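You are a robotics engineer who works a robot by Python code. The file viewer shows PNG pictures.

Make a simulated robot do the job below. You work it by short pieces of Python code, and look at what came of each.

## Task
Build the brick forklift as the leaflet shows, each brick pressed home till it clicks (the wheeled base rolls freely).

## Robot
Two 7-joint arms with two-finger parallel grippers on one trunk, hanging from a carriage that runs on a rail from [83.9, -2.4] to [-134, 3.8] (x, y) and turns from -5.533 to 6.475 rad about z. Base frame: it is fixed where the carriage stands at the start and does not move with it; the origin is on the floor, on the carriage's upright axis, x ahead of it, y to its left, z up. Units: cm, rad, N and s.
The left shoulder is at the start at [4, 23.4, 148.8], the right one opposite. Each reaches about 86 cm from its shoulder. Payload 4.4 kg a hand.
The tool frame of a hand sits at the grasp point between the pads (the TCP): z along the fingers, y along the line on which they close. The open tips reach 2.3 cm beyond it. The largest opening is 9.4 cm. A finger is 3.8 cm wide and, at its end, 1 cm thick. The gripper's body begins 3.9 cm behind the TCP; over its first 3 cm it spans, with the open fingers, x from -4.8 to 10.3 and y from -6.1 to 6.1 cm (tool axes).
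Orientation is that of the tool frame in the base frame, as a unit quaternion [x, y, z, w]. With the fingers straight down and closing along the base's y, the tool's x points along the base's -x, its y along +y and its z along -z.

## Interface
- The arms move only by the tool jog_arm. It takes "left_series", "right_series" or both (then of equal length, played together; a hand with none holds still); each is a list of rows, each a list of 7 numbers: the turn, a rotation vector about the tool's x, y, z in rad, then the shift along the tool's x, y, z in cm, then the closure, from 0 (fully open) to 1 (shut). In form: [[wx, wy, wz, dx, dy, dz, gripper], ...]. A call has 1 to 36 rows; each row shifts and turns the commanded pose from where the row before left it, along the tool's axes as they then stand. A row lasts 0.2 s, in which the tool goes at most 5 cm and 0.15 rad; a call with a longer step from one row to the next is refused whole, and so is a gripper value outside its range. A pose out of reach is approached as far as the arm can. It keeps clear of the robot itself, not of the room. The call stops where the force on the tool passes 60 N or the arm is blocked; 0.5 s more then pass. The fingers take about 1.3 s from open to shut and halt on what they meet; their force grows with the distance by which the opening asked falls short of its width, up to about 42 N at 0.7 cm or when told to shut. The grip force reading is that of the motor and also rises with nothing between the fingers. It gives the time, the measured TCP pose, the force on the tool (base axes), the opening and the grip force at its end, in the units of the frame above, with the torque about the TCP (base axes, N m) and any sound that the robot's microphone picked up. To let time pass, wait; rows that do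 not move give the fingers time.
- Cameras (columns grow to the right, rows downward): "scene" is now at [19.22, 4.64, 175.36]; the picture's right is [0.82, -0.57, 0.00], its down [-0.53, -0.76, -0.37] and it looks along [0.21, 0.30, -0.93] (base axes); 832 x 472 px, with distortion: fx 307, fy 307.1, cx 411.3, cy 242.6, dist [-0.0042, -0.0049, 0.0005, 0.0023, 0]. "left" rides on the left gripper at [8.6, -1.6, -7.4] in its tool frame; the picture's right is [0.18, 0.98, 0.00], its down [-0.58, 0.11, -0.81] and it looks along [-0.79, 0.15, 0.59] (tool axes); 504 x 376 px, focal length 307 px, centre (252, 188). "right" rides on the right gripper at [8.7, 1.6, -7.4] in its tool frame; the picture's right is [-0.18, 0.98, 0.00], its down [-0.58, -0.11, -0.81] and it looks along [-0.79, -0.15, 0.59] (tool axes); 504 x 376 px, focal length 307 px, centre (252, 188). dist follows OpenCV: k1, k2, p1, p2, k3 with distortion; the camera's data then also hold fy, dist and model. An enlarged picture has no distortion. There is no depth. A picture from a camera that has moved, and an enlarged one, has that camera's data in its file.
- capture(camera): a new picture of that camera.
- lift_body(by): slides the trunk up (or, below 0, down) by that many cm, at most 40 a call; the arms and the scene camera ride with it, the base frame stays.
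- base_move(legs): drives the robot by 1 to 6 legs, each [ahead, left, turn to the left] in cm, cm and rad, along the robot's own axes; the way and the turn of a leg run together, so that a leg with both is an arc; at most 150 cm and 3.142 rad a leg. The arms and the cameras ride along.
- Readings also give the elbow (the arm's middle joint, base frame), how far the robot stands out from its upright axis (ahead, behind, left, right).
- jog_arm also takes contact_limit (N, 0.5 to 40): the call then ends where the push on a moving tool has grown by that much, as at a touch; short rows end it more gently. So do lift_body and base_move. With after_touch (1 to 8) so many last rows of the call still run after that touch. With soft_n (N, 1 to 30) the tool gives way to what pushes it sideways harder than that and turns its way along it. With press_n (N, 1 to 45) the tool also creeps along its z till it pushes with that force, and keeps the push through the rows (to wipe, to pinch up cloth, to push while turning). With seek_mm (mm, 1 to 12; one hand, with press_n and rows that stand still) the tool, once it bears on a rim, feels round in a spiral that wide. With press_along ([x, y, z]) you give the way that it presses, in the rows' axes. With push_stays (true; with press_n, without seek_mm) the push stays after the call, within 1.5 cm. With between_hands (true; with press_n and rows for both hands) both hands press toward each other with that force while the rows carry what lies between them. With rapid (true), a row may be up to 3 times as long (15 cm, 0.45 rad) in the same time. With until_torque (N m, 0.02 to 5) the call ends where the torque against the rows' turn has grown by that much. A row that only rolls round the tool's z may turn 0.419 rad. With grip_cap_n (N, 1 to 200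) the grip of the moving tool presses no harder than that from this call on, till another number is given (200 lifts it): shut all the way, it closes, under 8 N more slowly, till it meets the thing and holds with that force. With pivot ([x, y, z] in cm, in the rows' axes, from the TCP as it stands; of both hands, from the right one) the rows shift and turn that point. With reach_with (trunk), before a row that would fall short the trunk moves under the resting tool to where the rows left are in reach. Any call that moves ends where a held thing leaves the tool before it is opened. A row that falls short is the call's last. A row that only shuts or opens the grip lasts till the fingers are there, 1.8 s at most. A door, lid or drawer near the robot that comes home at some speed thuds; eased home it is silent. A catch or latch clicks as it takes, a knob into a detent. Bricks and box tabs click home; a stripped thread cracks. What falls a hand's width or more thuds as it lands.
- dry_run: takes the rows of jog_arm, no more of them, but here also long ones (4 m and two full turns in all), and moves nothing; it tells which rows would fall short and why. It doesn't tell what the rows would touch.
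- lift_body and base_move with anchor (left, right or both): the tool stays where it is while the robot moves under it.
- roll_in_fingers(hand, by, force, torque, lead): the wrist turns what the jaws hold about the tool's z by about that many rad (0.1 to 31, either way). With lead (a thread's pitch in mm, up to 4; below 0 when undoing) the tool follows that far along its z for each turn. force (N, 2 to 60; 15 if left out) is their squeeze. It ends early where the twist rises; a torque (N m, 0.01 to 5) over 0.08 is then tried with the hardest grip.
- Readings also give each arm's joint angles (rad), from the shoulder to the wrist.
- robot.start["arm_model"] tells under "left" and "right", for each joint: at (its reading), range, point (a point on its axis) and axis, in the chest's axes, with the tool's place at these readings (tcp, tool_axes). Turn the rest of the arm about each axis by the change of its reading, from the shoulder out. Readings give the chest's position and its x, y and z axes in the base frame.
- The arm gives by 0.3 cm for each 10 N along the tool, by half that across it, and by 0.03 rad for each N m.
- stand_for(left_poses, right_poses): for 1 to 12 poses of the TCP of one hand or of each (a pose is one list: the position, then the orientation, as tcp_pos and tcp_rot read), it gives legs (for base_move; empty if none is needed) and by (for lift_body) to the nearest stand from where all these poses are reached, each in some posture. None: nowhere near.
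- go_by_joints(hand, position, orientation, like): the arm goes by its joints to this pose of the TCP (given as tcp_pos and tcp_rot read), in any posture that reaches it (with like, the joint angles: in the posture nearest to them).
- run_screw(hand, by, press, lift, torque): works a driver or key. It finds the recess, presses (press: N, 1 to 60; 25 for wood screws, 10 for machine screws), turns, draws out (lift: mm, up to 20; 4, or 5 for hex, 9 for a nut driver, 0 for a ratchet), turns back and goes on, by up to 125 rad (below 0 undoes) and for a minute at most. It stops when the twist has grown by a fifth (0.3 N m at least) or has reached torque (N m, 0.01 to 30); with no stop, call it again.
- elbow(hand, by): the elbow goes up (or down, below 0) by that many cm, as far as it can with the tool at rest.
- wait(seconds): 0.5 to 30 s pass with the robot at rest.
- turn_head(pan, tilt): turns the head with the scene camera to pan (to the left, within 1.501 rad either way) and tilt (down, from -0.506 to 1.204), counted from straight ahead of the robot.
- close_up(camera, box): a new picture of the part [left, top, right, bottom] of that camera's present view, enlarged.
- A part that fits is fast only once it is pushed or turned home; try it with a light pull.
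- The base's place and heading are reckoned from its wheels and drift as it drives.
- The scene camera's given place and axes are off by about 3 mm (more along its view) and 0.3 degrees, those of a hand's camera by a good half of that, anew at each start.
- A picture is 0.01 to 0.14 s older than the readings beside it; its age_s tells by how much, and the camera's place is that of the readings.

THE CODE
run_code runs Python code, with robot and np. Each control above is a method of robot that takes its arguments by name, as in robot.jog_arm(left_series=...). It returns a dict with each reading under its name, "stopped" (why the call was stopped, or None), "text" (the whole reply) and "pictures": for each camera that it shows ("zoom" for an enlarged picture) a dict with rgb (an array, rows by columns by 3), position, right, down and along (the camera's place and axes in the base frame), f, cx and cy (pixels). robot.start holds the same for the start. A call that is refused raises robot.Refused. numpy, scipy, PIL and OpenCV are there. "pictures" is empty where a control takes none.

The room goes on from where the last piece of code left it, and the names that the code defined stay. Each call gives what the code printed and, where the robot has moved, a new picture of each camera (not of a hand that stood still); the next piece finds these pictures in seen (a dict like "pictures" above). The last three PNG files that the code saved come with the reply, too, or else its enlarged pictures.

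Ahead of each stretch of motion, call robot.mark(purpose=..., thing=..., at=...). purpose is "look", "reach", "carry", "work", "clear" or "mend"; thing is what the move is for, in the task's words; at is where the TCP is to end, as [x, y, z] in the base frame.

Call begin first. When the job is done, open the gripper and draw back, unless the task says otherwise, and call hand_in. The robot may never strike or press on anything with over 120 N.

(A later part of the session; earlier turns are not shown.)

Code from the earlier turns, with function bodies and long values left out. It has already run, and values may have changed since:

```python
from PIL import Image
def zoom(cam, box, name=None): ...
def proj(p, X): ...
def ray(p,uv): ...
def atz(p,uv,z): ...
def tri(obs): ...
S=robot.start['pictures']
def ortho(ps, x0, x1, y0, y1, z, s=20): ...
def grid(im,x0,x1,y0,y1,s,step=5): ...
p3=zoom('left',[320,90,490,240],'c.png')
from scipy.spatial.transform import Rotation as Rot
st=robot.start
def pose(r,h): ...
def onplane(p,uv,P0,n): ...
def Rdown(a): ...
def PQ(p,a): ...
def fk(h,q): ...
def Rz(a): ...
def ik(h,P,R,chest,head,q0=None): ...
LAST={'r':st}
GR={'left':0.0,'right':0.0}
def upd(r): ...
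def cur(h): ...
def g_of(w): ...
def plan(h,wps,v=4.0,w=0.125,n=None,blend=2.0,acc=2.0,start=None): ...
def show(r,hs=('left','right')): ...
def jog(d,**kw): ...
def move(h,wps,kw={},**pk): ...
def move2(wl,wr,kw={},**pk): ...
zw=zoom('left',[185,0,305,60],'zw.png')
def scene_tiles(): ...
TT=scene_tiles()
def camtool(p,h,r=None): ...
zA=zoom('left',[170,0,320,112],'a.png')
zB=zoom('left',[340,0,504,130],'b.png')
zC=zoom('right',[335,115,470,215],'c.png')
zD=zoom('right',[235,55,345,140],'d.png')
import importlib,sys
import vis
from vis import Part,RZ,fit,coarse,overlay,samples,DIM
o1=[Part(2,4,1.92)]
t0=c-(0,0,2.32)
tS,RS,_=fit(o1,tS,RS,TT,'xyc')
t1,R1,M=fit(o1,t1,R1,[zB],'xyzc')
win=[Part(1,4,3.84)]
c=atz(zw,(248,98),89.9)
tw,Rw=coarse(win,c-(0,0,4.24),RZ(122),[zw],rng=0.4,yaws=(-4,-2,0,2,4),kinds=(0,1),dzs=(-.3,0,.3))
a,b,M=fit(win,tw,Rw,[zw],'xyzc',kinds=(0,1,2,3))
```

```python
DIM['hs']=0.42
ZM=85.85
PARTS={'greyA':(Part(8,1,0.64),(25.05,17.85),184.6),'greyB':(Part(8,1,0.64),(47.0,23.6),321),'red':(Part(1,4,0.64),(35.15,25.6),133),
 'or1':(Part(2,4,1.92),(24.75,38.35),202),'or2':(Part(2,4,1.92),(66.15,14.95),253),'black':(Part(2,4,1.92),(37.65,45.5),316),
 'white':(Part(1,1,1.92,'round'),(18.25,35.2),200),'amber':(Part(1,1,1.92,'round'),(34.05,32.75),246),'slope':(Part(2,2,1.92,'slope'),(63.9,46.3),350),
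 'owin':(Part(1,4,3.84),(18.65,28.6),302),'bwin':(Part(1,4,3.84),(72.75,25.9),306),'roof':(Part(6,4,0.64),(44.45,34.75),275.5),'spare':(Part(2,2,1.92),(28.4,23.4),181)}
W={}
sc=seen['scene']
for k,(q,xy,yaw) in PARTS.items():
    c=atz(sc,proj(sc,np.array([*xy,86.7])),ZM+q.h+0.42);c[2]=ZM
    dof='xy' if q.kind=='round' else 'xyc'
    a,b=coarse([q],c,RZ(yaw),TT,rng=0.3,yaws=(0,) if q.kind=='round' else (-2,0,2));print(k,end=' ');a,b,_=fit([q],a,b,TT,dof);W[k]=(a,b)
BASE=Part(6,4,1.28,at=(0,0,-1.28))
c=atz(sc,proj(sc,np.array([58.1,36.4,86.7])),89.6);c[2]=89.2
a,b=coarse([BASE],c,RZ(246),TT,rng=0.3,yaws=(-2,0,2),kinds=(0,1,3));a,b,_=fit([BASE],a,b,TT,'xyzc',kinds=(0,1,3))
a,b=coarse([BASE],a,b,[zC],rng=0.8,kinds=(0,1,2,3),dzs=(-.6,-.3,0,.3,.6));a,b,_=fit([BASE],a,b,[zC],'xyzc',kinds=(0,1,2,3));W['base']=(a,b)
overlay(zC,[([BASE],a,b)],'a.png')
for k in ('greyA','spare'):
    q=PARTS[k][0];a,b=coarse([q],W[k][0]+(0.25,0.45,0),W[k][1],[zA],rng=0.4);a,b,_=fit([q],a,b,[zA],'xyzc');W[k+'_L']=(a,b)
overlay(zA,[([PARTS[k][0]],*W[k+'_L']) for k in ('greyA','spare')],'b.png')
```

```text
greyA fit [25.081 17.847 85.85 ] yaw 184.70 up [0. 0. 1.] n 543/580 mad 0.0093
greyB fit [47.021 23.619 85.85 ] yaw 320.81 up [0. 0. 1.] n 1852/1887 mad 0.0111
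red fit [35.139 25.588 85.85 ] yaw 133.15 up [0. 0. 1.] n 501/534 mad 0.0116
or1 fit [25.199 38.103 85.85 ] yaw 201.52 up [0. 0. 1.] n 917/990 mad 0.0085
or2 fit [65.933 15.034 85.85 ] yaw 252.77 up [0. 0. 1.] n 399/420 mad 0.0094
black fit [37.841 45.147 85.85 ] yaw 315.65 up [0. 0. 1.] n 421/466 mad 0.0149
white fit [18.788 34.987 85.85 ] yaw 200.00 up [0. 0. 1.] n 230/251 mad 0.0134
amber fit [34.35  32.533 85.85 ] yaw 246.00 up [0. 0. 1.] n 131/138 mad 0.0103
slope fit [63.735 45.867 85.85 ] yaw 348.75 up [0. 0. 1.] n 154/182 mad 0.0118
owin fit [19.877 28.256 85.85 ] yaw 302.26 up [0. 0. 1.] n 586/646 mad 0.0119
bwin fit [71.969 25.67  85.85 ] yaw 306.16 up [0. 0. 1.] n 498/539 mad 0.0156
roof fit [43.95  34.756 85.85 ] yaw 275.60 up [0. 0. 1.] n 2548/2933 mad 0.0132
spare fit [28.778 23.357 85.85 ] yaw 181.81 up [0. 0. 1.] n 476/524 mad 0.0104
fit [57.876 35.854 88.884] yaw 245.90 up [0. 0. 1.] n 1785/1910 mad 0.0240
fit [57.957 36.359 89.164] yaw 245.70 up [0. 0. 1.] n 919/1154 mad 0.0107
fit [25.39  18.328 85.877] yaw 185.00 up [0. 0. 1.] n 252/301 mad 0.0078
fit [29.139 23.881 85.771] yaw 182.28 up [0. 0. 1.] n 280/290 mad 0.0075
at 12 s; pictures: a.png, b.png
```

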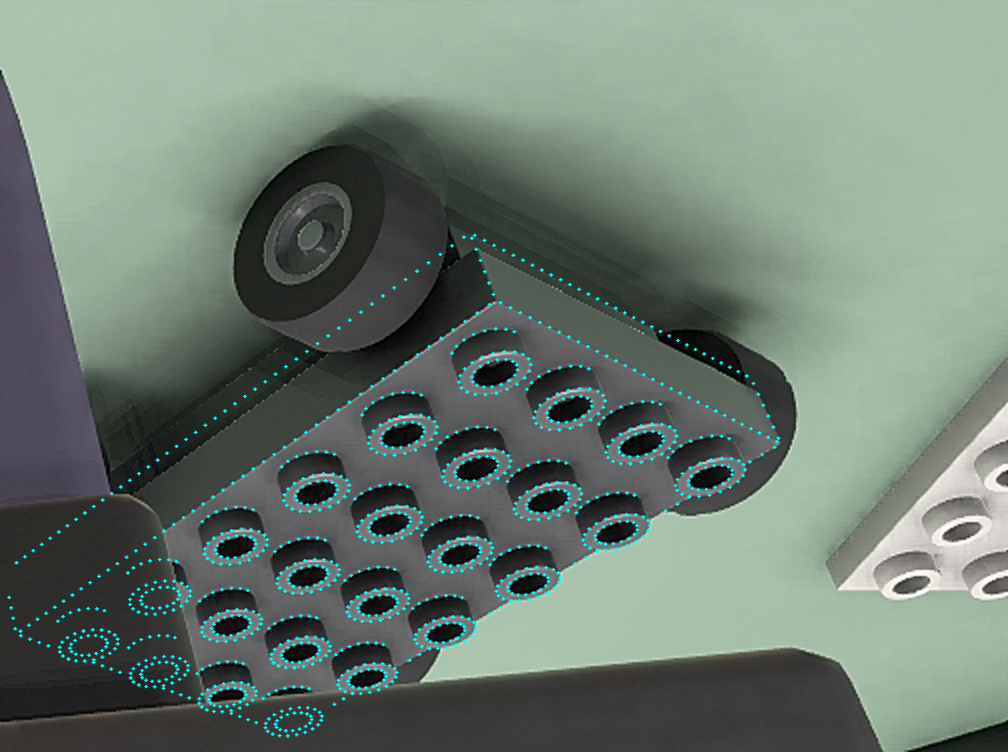

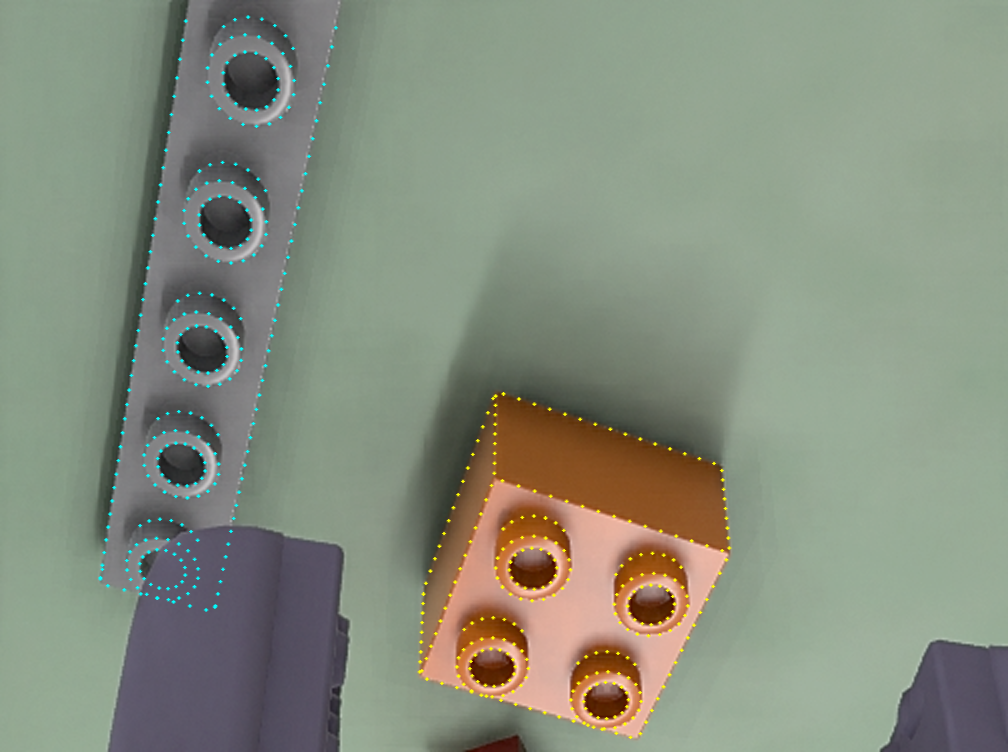

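```python
BASE=Part(6,4,0.96,at=(0,0,-0.96))
OFF=np.array([0.25,0.5,0])
LOG=[]
CT={'left':[], 'right':[]}
def logcam(h,p):
    CT[h].append(camtool(p,h))
def camin(h):
    c=np.mean([a for a,b in CT[h]],0);R=Rot.from_matrix(np.array([b.T for a,b in CT[h]])).mean().as_matrix();return c,R
for h in CT: CT[h].append(camtool(S[h],h,st));logcam(h,seen[h])
def toolfromcam(h,p):
    c,Rc=camin(h);Rw=np.stack([p['right'],p['down'],p['along']],1);R=Rot.from_matrix(Rw@Rc.T).as_matrix();return p['position']-R@c,R
def handocc(h,p):
    t,R=toolfromcam(h,p);w=LAST['r'][h+'_opening']/2;m=0.15;B=[]
    for s in (1,-1):
        for (y0,y1,z0,z1,x) in ((-0.05,1.05,0,2.3,1.9),(-0.05,1.65,-4,0.3,1.9),(-0.05,1.9,-4,-2.3,2.1)):
            ys=sorted((s*(w+y0-m/2),s*(w+y1+m)));B.append((t,R,(-x-m,ys[0],z0-m),(x+m,ys[1],z1+m)))
    B.append((t,R,(-5,-5.6,-14),(3.2,5.6,-3.8)))
    return B
def hz(h,box):
    p=zoom(h,box);p['occ']=handocc(h,p);return p
def boxfor(h,pts,m=8):
    p=robot.capture(camera=h)['pictures'][h];uv=proj(p,np.array(pts))
    lo=np.maximum(uv.min(0)-m,0);hi=np.minimum(uv.max(0)+m,(504,225));return [int(lo[0]),int(lo[1]),int(hi[0]),int(hi[1])]
def corners(parts,t,R):
    L=[]
    for q in parts:
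        a,b=q.nx*.8,q.ny*.8
        L+=[q.at+(x,y,z) for x in (-a,a) for y in (-b,b) for z in (0,q.h+.42)]
    return np.array(L)@R.T+t
def shots(h,parts,t,R,maxw=170):
    b=boxfor(h,corners(parts,t,R));w=b[2]-b[0];hh=b[3]-b[1]
    nx=max(1,int(np.ceil(w/maxw)));ny=max(1,int(np.ceil(hh/(maxw*.746))));out=[]
    for i in range(nx):
        for j in range(ny):
            out.append(hz(h,[int(b[0]+w*i/nx),int(b[1]+hh*j/ny),int(b[0]+w*(i+1)/nx),int(b[1]+hh*(j+1)/ny)]))
    return out
def mosaic(ps,items,name,k=1.5):
    ims=[overlay(p,items,None,k) for p in ps];n=2 if len(ims)>1 else 1
    while len(ims)%n: ims.append(np.zeros_like(ims[0]))
    Image.fromarray(np.vstack([np.hstack(ims[i:i+n]) for i in range(0,len(ims),n)])).save(name)
def yawof(R): return np.degrees(np.arctan2(R[1,0],R[0,0]))%360
tA,RA=W['greyA_L'];gA=tA+RA@np.array([-2.4,0,0]);gA[2]=ZM+2.3+0.15
robot.mark(purpose='reach',thing='grey 1x8 plate',at=list(map(float,gA)))
r=move('left',[(gA+(0,0,3.0),Rdown(yawof(RA)),g_of(3.0))]);print(gA)
q=[PARTS['greyA'][0]]
p=robot.capture(camera='left')['pictures']['left'];logcam('left',p);print(CT['left'][-1][0],toolfromcam('left',p)[0])
ps=shots('left',q,tA,RA);a,b=coarse(q,tA,RA,ps,rng=0.3);a,b,_=fit(q,a,b,ps,'xyzc');mosaic(ps,[(q,a,b)],'a.png')
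```

```text
t 14.0 stopped: None
left [28.01 18.51 91.19] yaw 184.93 z [-0.002 -0.    -1.   ] F [0.7, -0.2, -0.8] T [-0.01, 0.0, 0.01] open 3.08 gf 0.1
  >> left joints allow a turn about the tool's z of: [3.665, -2.618]
[27.781 18.538 88.3  ]
[ 8.614 -1.717 -7.373] [27.915 18.557 91.166]
fit [25.509 18.325 85.922] yaw 184.90 up [0. 0. 1.] n 415/445 mad 0.0075
at 14 s; pictures: scene, left, a.png
```

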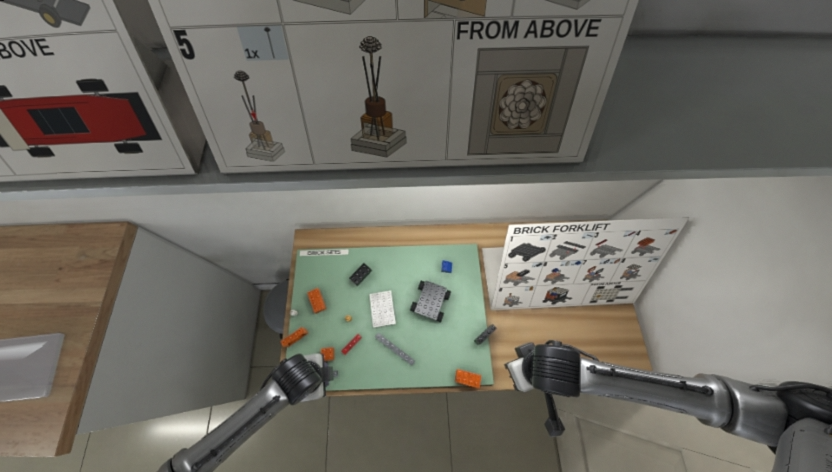

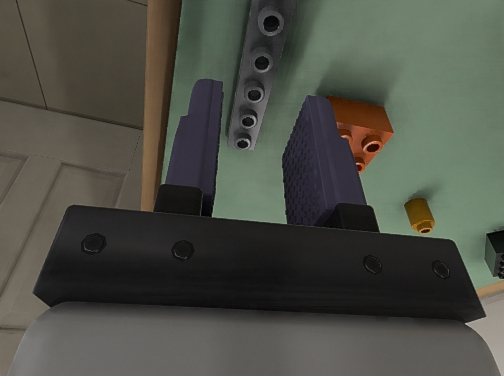

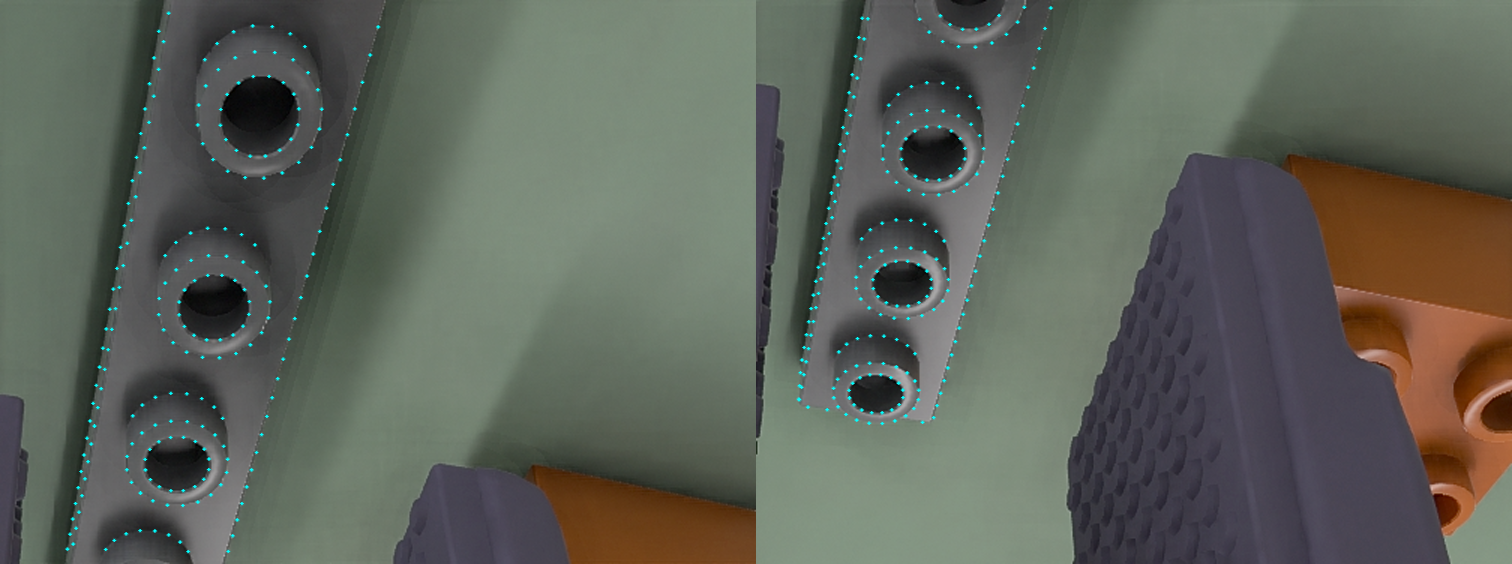

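```python
tA,RA=a,b
def astool(h,p,dy=0):
    t,R=toolfromcam(h,p);q=dict(f=p['f'],cx=p['cx'],cy=p['cy'],position=(p['position']-t)@R+(0,dy,0))
    for k in ('right','down','along'): q[k]=p[k]@R
    return q
for u0,u1 in (((200,43),((1189-756)/1.5,154/1.5)),((103,190),((1072-756)/1.5,437/1.5))):
    print(tri([(astool('left',p3,-4.7),u0),(astool('left',ps[1],-1.54),u1)]))
print(camin('left'))
```

```text
(array([1.695, 0.145, 2.401]), [array([-0.2,  0.6]), array([-0. , -0.8])])
(array([-1.856,  0.155,  2.466]), [array([ 1.3, -5.4]), array([-1.7,  7.3])])
(array([ 8.533, -1.767, -7.387]), array([[ 0.187, -0.58 , -0.792],
       [ 0.982,  0.109,  0.152],
       [-0.002, -0.807,  0.591]]))
at 14 s; pictures: none, as the robot has not moved
```

```python
def here(h,log=True):
    p=robot.capture(camera=h)['pictures'][h]
    if log: logcam(h,p)
    return toolfromcam(h,p)
TIP={'left':2.40,'right':2.35}
g=tA+RA@np.array([-2.4,0,0]);g[2]=tA[2]+TIP['left']+0.22
s0=here('left',False)
r=move('left',[(g,Rdown(yawof(RA)),None)],kw=dict(contact_limit=4),start=s0,v=1.0)
print(here('left')[0],g)
r=jog({'left':[[0,0,0,0,0,0,1.0]]},grip_cap_n=22)
def inhand(h,q,t,R,name='a.png',dof='xyzabc',rng=0.25,**k):
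    ps=shots(h,q,t,R);a,b=coarse(q,t,R,ps,rng=rng);a,b,_=fit(q,a,b,ps,dof,**k)
    tt,Rt=toolfromcam(h,ps[0]);rel=(Rt.T@(a-tt),Rt.T@b)
    print('in hand',rel[0],np.degrees(Rot.from_matrix(rel[1]@np.diag([1,-1,-1])).as_rotvec()))
    if name: mosaic(ps,[(q,a,b)],name)
    return rel,(a,b)
rel,_=inhand('left',q,tA,RA)
```

```text
t 15.5 stopped: None
left [27.7  18.47 88.61] yaw 184.70 z [ 0.008 -0.002 -1.   ] F [-0.3, -0.3, -0.6] T [0.0, -0.02, -0.01] open 3.08 gf 0.0
  >> left joints allow a turn about the tool's z of: [3.665, -2.443]
[27.693 18.581 88.611] [27.901 18.53  88.542]
t 17.0 stopped: None
left [27.75 18.35 88.57] yaw 184.59 z [ 0.006  0.002 -1.   ] F [-0.2, -0.3, 0.2] T [0.01, -0.01, 0.02] open 1.5 gf 20.5
  >> left joints allow a turn about the tool's z of: [3.665, -2.443]
fit [25.436 18.403 85.859] yaw 184.82 up [-0.003  0.     1.   ] n 279/286 mad 0.0057
in hand [2.355 0.131 2.631] [ 0.078  0.273 -0.233]
at 17 s; pictures: scene, left, a.png
```

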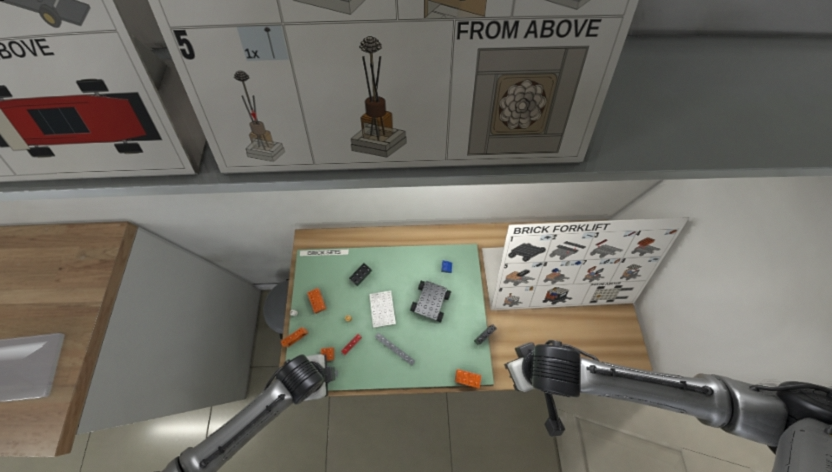

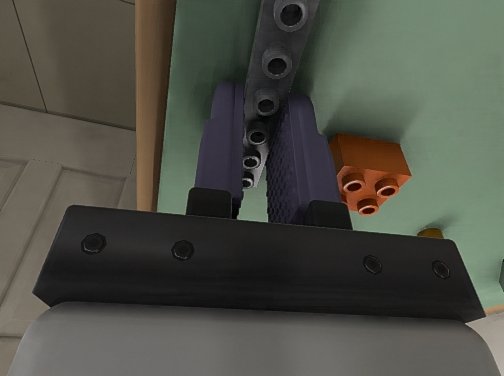

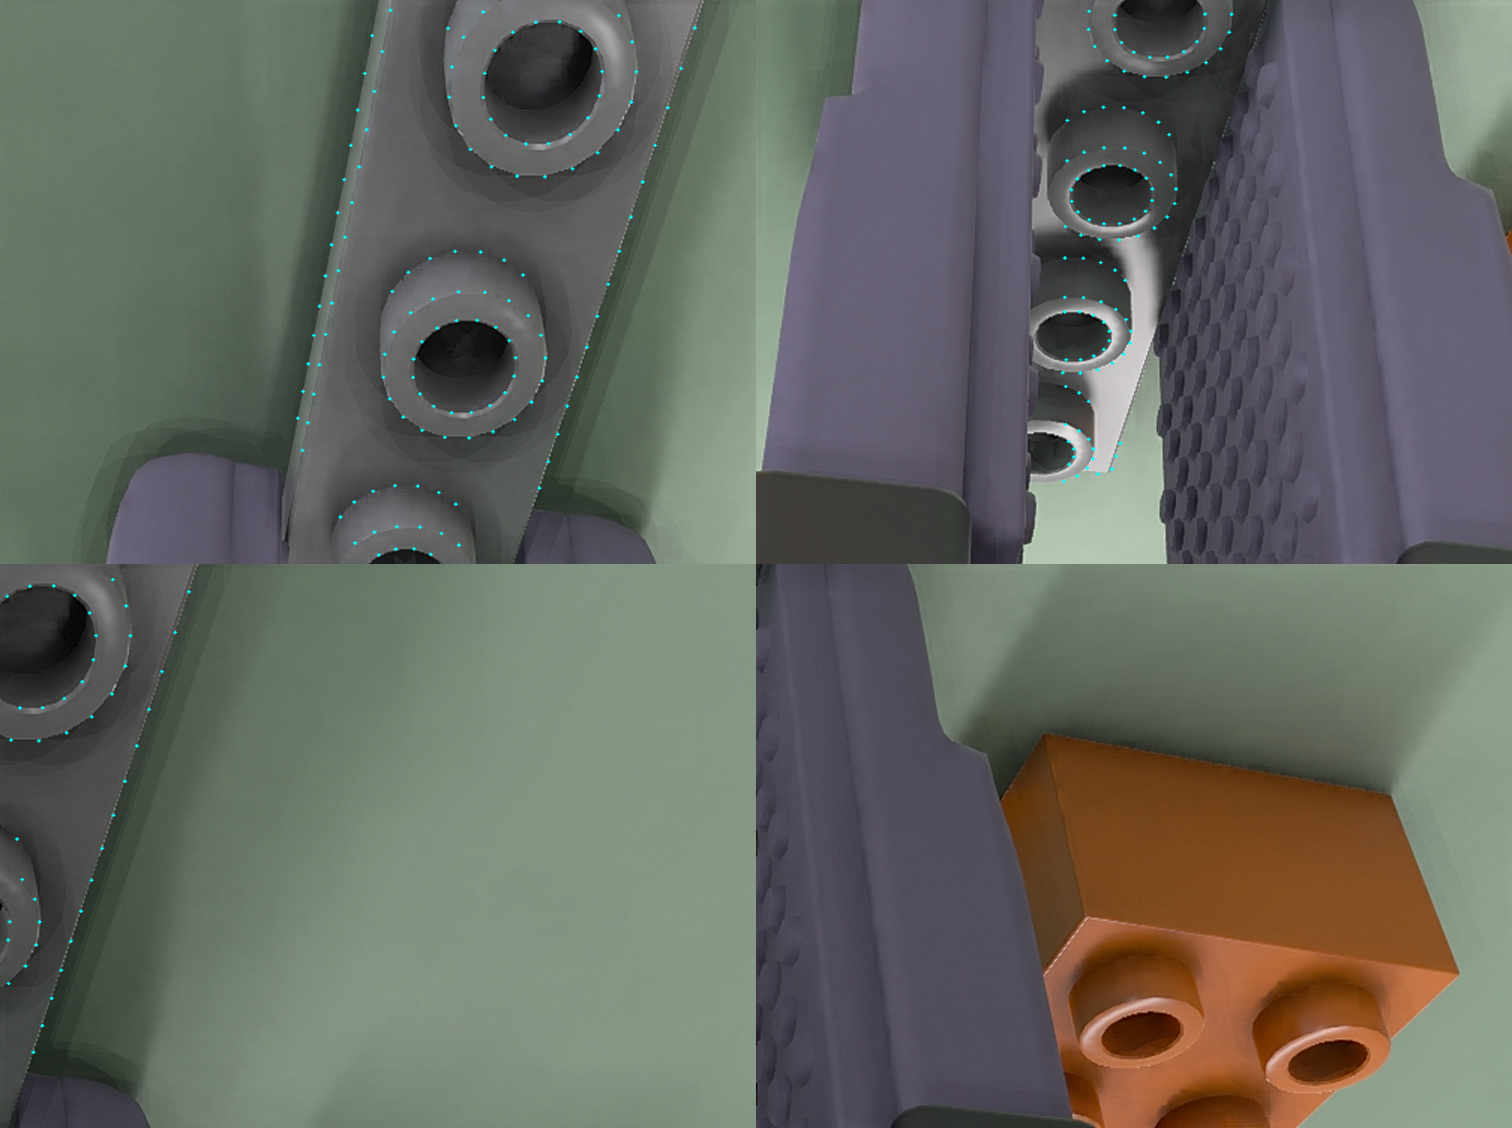

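```python
ps=shots('left',q,tA,RA)
for p in ps: print(p['position'],p['right'],p['f'],p['cx'],p['cy'],p['age_s'])
a,b=_
for dof in ('xyzc','xyzabc'):
    a2,b2,M=fit(q,a,b,ps,dof,Ls=(0.15,0.12,0.12,0.1,0.08,0.06,0.05))
for p in ps[:2]: fit(q,a2,b2,[p],'xyzc',Ls=(0.15,0.12,0.12,0.1,0.08,0.06,0.05))
mosaic(ps[:2],[(q,a2,b2)],'a.png',2)
```

```text
[19.36 16.05 95.84] [-0.264  0.964  0.001] 1131.2 217.0 693.0 0.121
[19.36 16.05 95.84] [-0.264  0.964  0.001] 1131.2 217.0 317.0 0.121
[19.36 16.05 95.84] [-0.264  0.964  0.001] 1131.2 -120.3 693.0 0.121
[19.36 16.05 95.84] [-0.264  0.964  0.001] 1131.2 -120.3 317.0 0.121
fit [25.436 18.403 85.858] yaw 184.82 up [-0.003  0.     1.   ] n 270/286 mad 0.0058
fit [25.435 18.402 85.86 ] yaw 184.82 up [-0.002  0.001  1.   ] n 270/286 mad 0.0058
fit [25.433 18.403 85.864] yaw 184.89 up [-0.002  0.001  1.   ] n 120/135 mad 0.0049
fit [25.453 18.408 85.841] yaw 184.76 up [-0.002  0.001  1.   ] n 104/107 mad 0.0079
at 17 s; pictures: none, as the robot has not moved
```

View /workdir/runs/start0/a.png

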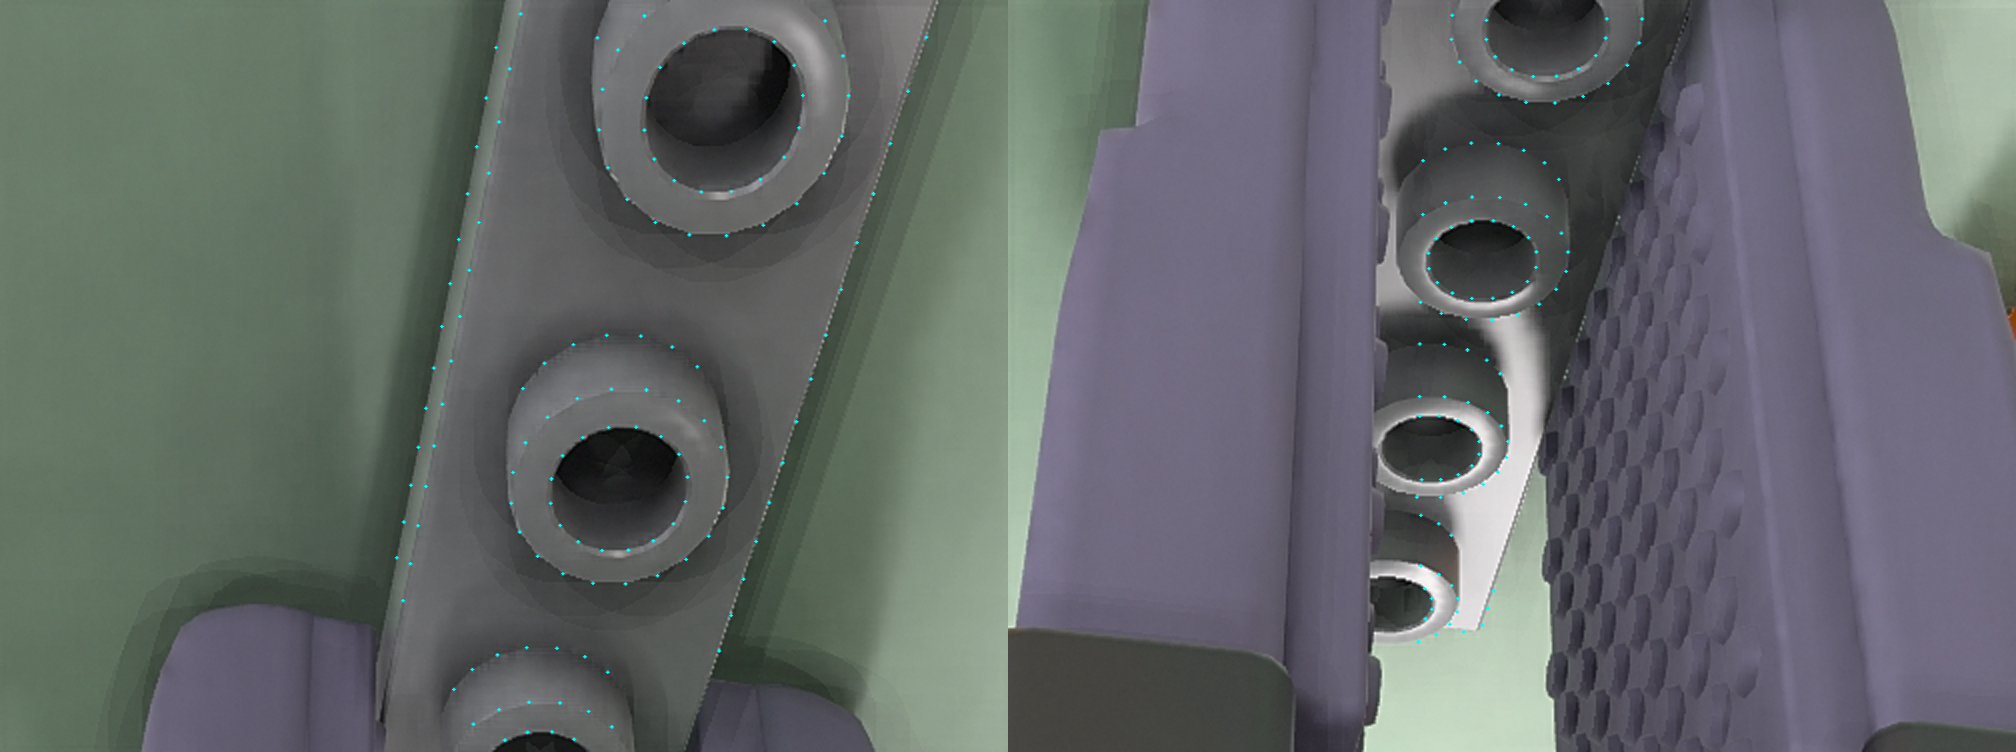

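```python
BP=[W['base'][0]+np.array([0.05,0,0]),W['base'][1]]
BUILT=[BASE]
def toolfor(rel,at,dz=0,Rm=np.eye(3)):
    tp=BP[0]+BP[1]@np.array(at,float)+(0,0,dz);Rp=BP[1]@Rm
    Rt=Rp@rel[1].T;return tp-Rt@rel[0],Rt
def heldocc(q,t,R): return [(t,R,lo-0.1,hi+np.array([.1,.1,.5])) for x in q for lo,hi in x.boxes()]
def measure(h,q,rel,at,Rm=np.eye(3),name='a.png',rng=0.4,bdof='xyzc',hdof='xyzabc',built=None,bk=(0,1,2,3)):
    built=built or BUILT
    tt,Rt=here(h);tp,Rp=tt+Rt@rel[0],Rt@rel[1]
    b=boxfor(h,np.vstack([corners(q,tp,Rp),corners(built,*BP)]));w=b[2]-b[0];hh=b[3]-b[1]
    nx=max(1,int(np.ceil(w/170)));ny=max(1,int(np.ceil(hh/127)))
    ps=[hz(h,[int(b[0]+w*i/nx),int(b[1]+hh*j/ny),int(b[0]+w*(i+1)/nx),int(b[1]+hh*(j+1)/ny)]) for j in range(ny) for i in range(nx)]
    tp,Rp=coarse(q,tp,Rp,ps,rng=0.12,step=0.04);tp,Rp,_=fit(q,tp,Rp,ps,hdof)
    oc=heldocc(q,tp,Rp)
    tb,Rb=coarse(built,BP[0],RZ(yawof(BP[1])),ps,oc,rng=rng,yaws=(-1.5,0,1.5),kinds=bk,dzs=(-.12,0,.12));tb,Rb,_=fit(built,tb,Rb,ps,bdof,oc,kinds=bk)
    BP[0],BP[1]=tb,Rb
    rel2=(Rt.T@(tp-tt),Rt.T@Rp);print('in hand',rel2[0],np.degrees(Rot.from_matrix(rel2[1]@np.diag([1,-1,-1])).as_rotvec()))
    e=Rb.T@(tp-tb)-np.array(at);er=np.degrees(Rot.from_matrix(Rb.T@Rp@Rm.T).as_rotvec())
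    print('offset from seat (u,v,z)',e,'deg',er)
    if name:
        ims=[]
        for p in ps:
            im=overlay(p,[(q,tp,Rp)],None,1.25);im2=overlay(p,[([],0,0)][:0]+[(built,tb,Rb)],None,1.25,oc)
            m=(im2==np.array((0,255,255))).all(-1);im[m]=(255,255,0);ims.append(im)
        Image.fromarray(np.vstack([np.hstack(ims[j*nx:(j+1)*nx]) for j in range(ny)])).save(name)
    return rel2,(tt,Rt),e,er
atA=(3.2,-2.4,0)
pt,Rt=toolfor(rel,atA,1.2);s0=here('left',False);print(pt,yawof(Rt))
robot.mark(purpose='carry',thing='grey 1x8 plate',at=list(map(float,toolfor(rel,atA)[0])))
r=move('left',[(s0[0]+(0,0,5.5),s0[1],None),(pt+(-1.5,-0.7,2.5),Rt,None),(pt,Rt,None)],start=s0)
rel,s0,e,er=measure('left',q,rel,atA)
```

```text
[55.598 36.505 93.006] 245.4640787621268
t 20.0 stopped: None
left [55.86 36.47 93.12] yaw 245.50 z [ 0.001  0.003 -1.   ] F [0.2, -0.3, 0.0] T [0.0, 0.04, -0.02] open 1.5 gf 20.0
  >> left joints allow a turn about the tool's z of: [4.189, 0.0]
fit [54.743 34.467 90.468] yaw 245.43 up [-0.007  0.003  1.   ] n 240/244 mad 0.0052
fit [57.891 36.523 89.199] yaw 245.97 up [0. 0. 1.] n 497/513 mad 0.0059
in hand [2.334 0.138 2.646] [ 0.529  0.21  -0.073]
offset from seat (u,v,z) [-0.041  0.362  1.269] deg [ 0.429  0.019 -0.54 ]
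at 20 s; pictures: scene, left, a.png
```

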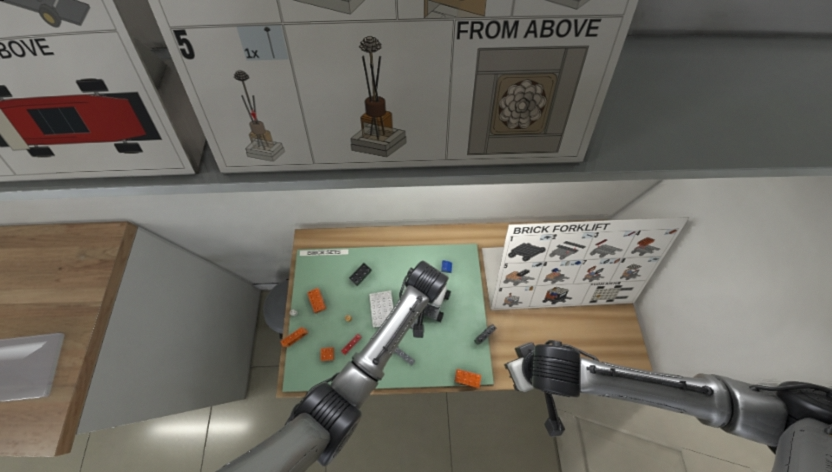

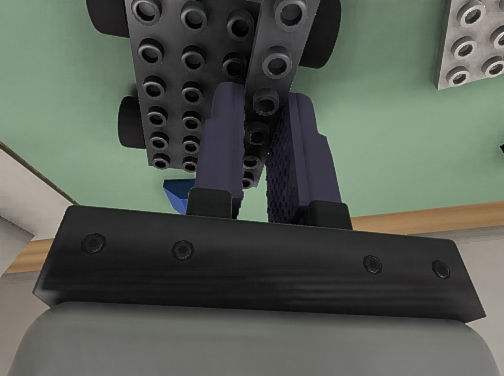

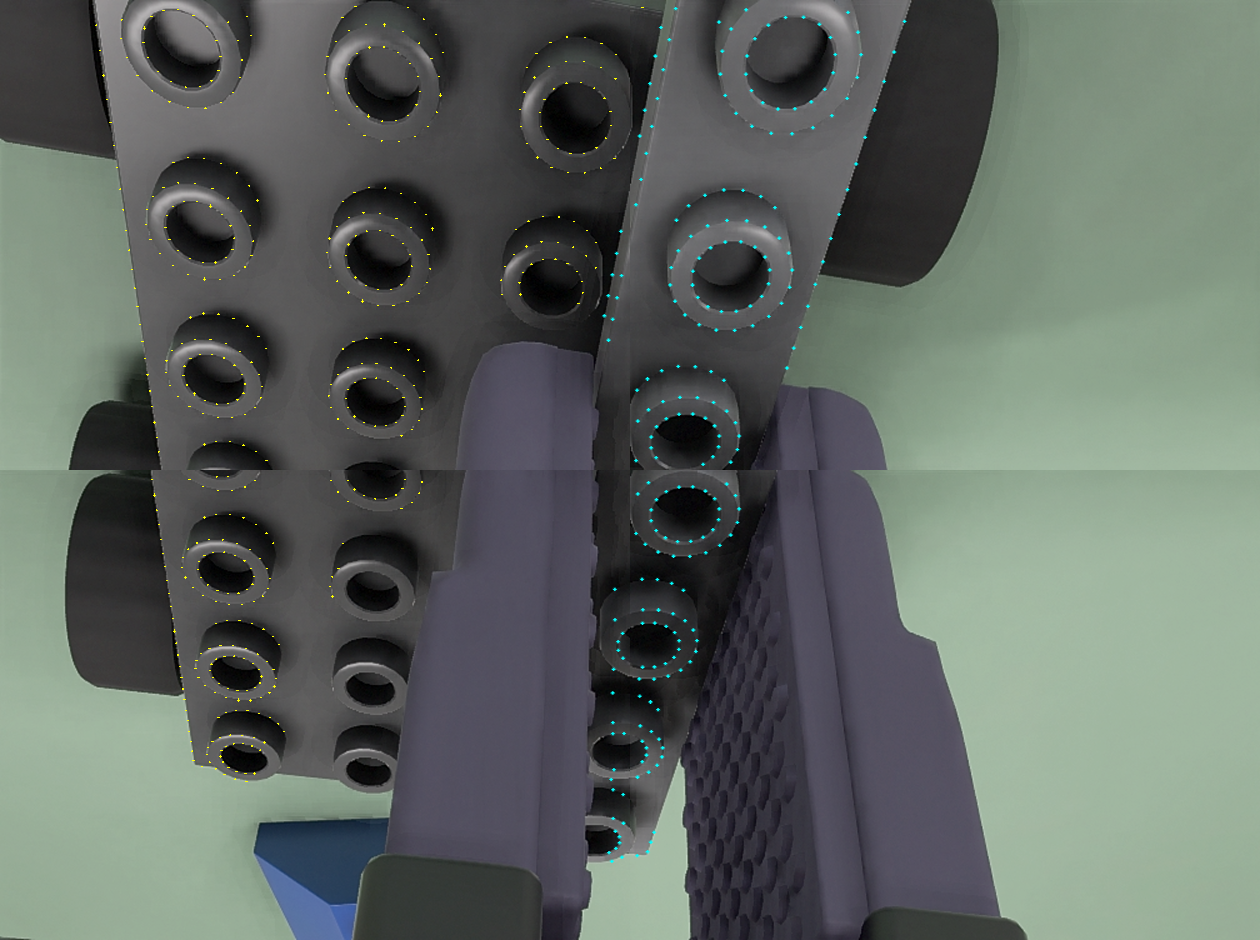

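```python
def toolfor(rel,at,dz=0,Rm=np.eye(3)):
    tp=BP[0]+BP[1]@(np.array(at,float)+(0,0,dz));Rp=BP[1]@Rm
    Rt=Rp@rel[1].T;return tp-Rt@rel[0],Rt
_m=measure
def measure(*a,**k):
    k.setdefault('bdof','xyzabc');return _m(*a,**k)
rel,s0,e,er=measure('left',q,rel,atA,name=None,rng=0.12)
pt,Rt=toolfor(rel,atA,0.62)
r=move('left',[(pt,Rt,None)],start=s0,v=0.4)
rel,s0,e,er=measure('left',q,rel,atA,rng=0.25)
```

```text
fit [54.742 34.464 90.472] yaw 245.44 up [-0.006  0.003  1.   ] n 238/243 mad 0.0057
fit [57.891 36.523 89.199] yaw 245.95 up [0. 0. 1.] n 490/509 mad 0.0063
in hand [2.331 0.146 2.643] [ 0.456  0.232 -0.056]
offset from seat (u,v,z) [-0.037  0.363  1.272] deg [ 0.369 -0.01  -0.519]
t 21.2 stopped: None
left [55.11 36.82 92.49] yaw 246.33 z [-0.007  0.01  -1.   ] F [0.5, -0.3, -0.4] T [-0.03, -0.02, -0.01] open 1.5 gf 20.2
  >> left joints allow a turn about the tool's z of: [4.189, 0.0]
fit [54.208 34.609 89.683] yaw 246.24 up [-0.002  0.     1.   ] n 277/282 mad 0.0052
fit [57.898 36.387 89.083] yaw 245.79 up [0.    0.006 1.   ] n 650/664 mad 0.0062
in hand [2.339 0.112 2.667] [ 0.62   0.211 -0.04 ]
offset from seat (u,v,z) [-0.062 -0.234  0.587] deg [-0.01   0.36   0.453]
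at 21 s; pictures: scene, left, a.png
```

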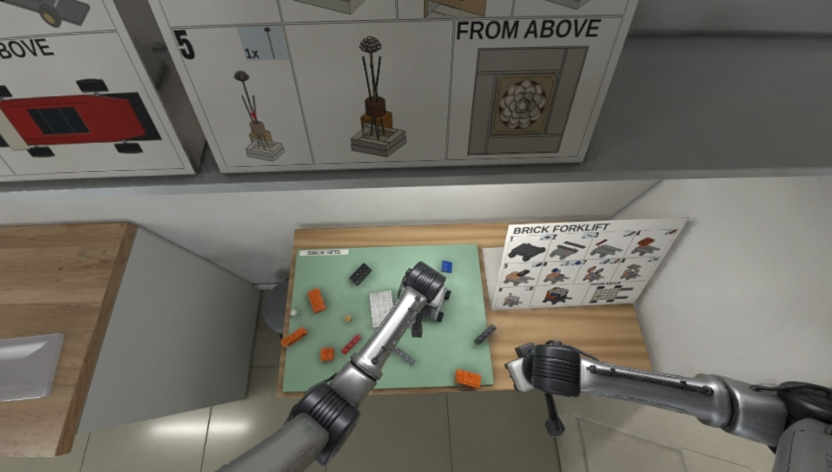

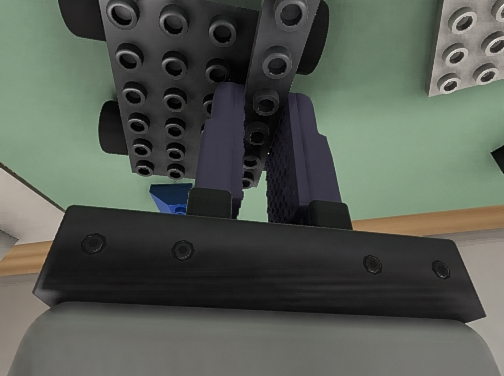

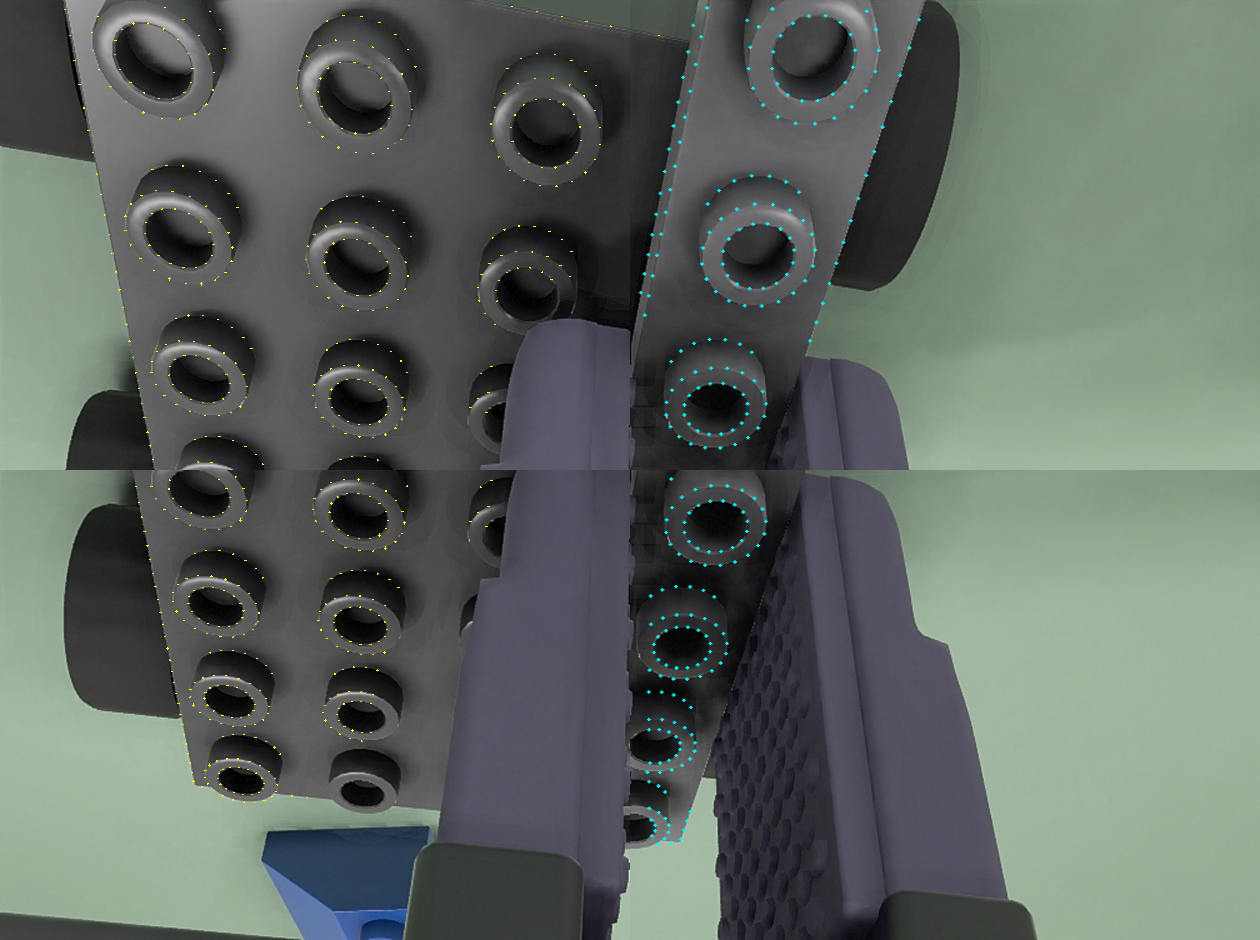

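```python
r=upd(robot.wait(seconds=1.0));show(r,('left',))
rel,s0,e,er=measure('left',q,rel,atA,name=None,rng=0.25);print(s0[0])
```

```text
t 22.2 stopped: None
left [55.07 36.8  92.48] yaw 246.33 z [-0.008  0.009 -1.   ] F [0.0, -0.6, -0.5] T [-0.01, 0.02, 0.01] open 1.5 gf 20.1
fit [54.18  34.598 89.67 ] yaw 246.21 up [-0.001 -0.     1.   ] n 274/278 mad 0.0054
fit [57.96  36.403 89.063] yaw 245.95 up [0.002 0.003 1.   ] n 668/686 mad 0.0061
in hand [2.341 0.088 2.691] [0.574 0.176 0.002]
offset from seat (u,v,z) [-0.009 -0.317  0.592] deg [0.114 0.279 0.261]
[55.222 36.685 92.369]
at 22 s; pictures: scene, 110_zoom.png, 111_zoom.png, 112_zoom.png
```

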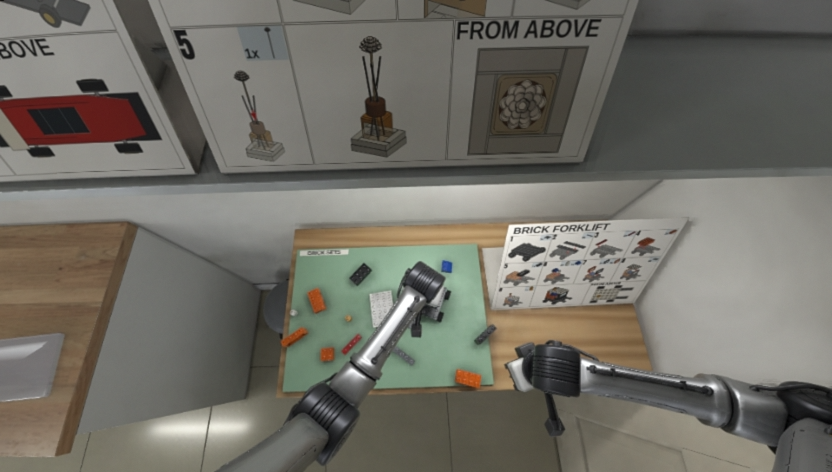

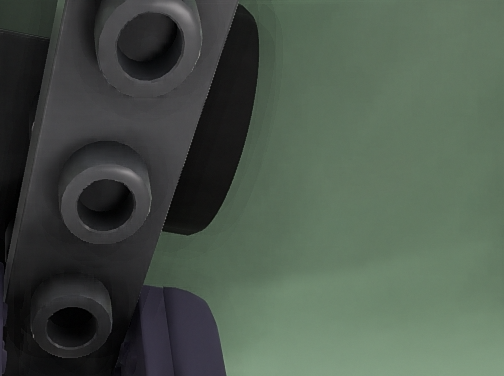

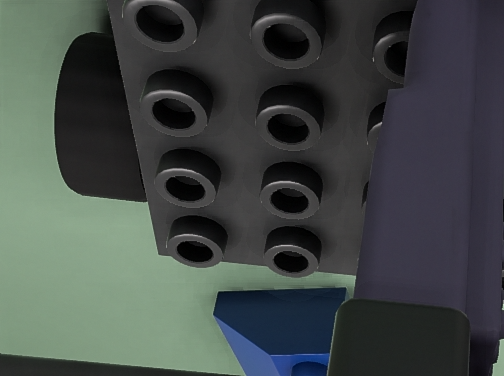

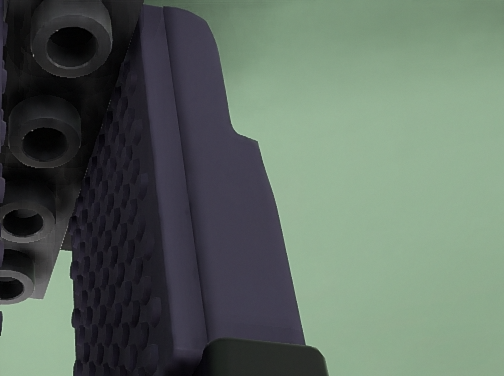

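```python
def still(h,n): return [[0,0,0,0,0,0,GR[h]]]*n
def blendR(Ra,Rb,k): return Ra@Rot.from_rotvec(k*Rot.from_matrix(Ra.T@Rb).as_rotvec()).as_matrix()
pt,Rt=toolfor(rel,atA,0.55)
Rt2=blendR(s0[1],Rt,0.6);pt=pt+Rt@rel[0]-Rt2@rel[0]+ (Rt@np.array([-2.4,0,0])-Rt2@np.array([-2.4,0,0]))
pt=s0[0]+0.9*(pt-s0[0]);print(pt-s0[0])
r=jog({'left':plan('left',[(pt,Rt2,None)],start=s0,v=0.2)+still('left',2)})
rel,s0,e,er=measure('left',q,rel,atA,rng=0.25);print(s0[0])
```

```text
[ 0.271 -0.122 -0.049]
t 23.4 stopped: None
left [55.41 36.6  92.45] yaw 246.33 z [-0.008  0.009 -1.   ] F [0.3, 0.0, -0.7] T [-0.02, 0.0, -0.02] open 1.5 gf 20.1
  >> left joints allow a turn about the tool's z of: [4.189, 0.0]
fit [54.344 34.332 89.753] yaw 246.30 up [-0.    -0.003  1.   ] n 266/274 mad 0.0056
fit [57.837 36.275 89.154] yaw 246.06 up [0.003 0.001 1.   ] n 609/622 mad 0.0064
in hand [2.363 0.082 2.684] [0.528 0.178 0.017]
offset from seat (u,v,z) [-0.005 -0.004  0.589] deg [0.053 0.266 0.244]
[55.387 36.437 92.45 ]
at 23 s; pictures: scene, a.png
```

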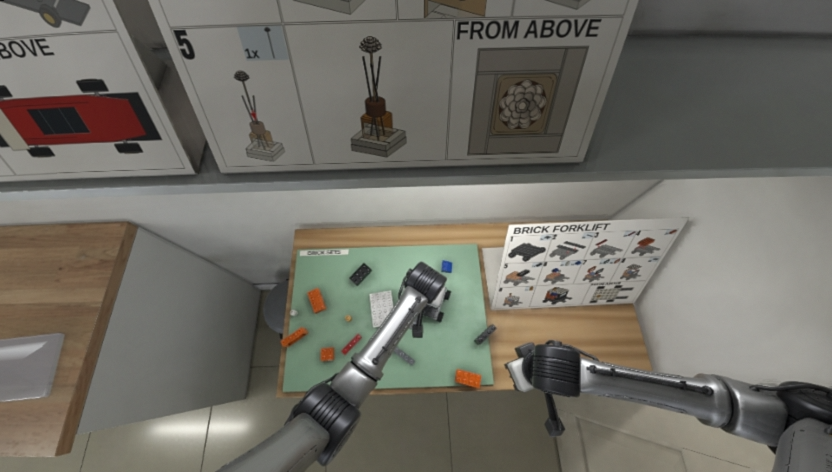

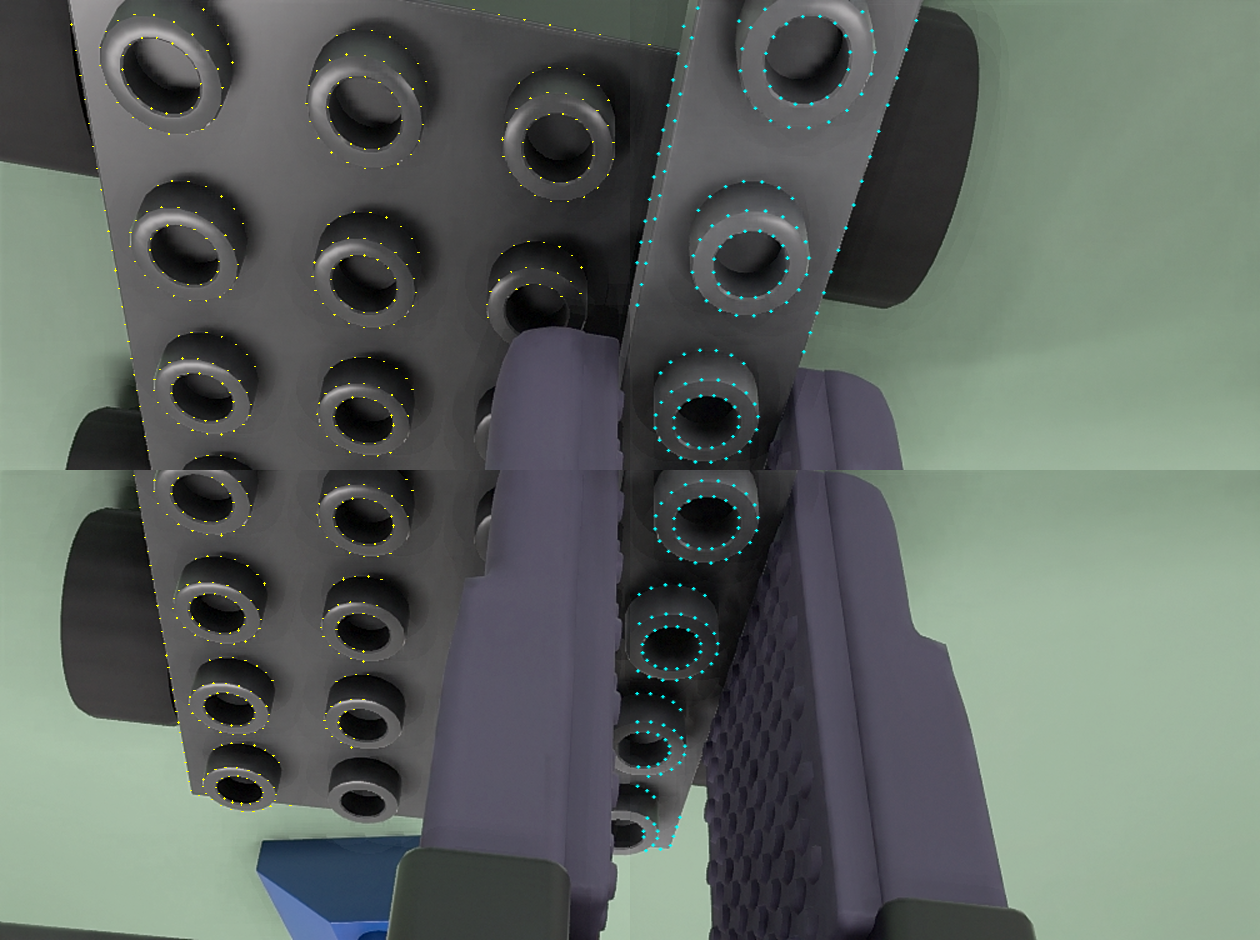

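```python
def down(h,d,step=0.12,n_still=0,**kw):
    t,R=cur(h);n=int(np.ceil(abs(d)/step));v=R.T@np.array([0,0,-d/n])
    return jog({h:[[0,0,0,*map(float,v),GR[h]]]*n+still(h,n_still)},**kw)
robot.mark(purpose='work',thing='grey 1x8 plate',at=list(map(float,toolfor(rel,atA)[0])))
r=down('left',0.9,0.1,contact_limit=12)
rel,s0,e,er=measure('left',q,rel,atA,rng=0.25);print(s0[0])
```

```text
t 25.6 stopped: stopped in row 9 (left hand): the force on the tool changed by as much as was asked; the commanded pose now lies on the row's line, as far along as the tool got
left [55.53 36.78 92.06] yaw 246.33 z [-0.008  0.009 -1.   ] F [-0.4, -0.7, 2.0] T [0.04, 0.03, -0.02] open 1.5 gf 19.9
  >> left joints allow a turn about the tool's z of: [4.189, 0.0]
  >> stopped in row 9 (left hand): the force on the tool changed by as much as was asked; the commanded pose now lies on the row's line, as far along as the tool got
fit [54.413 34.5   89.429] yaw 246.15 up [-0.002 -0.002  1.   ] n 273/277 mad 0.0054
fit [57.891 36.433 89.104] yaw 246.34 up [0.    0.001 1.   ] n 611/620 mad 0.0066
in hand [2.378 0.083 2.684] [0.531 0.154 0.035]
offset from seat (u,v,z) [-0.033 -0.01   0.321] deg [ 0.049  0.237 -0.187]
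[55.462 36.62  92.125]
at 26 s; pictures: scene, a.png
```

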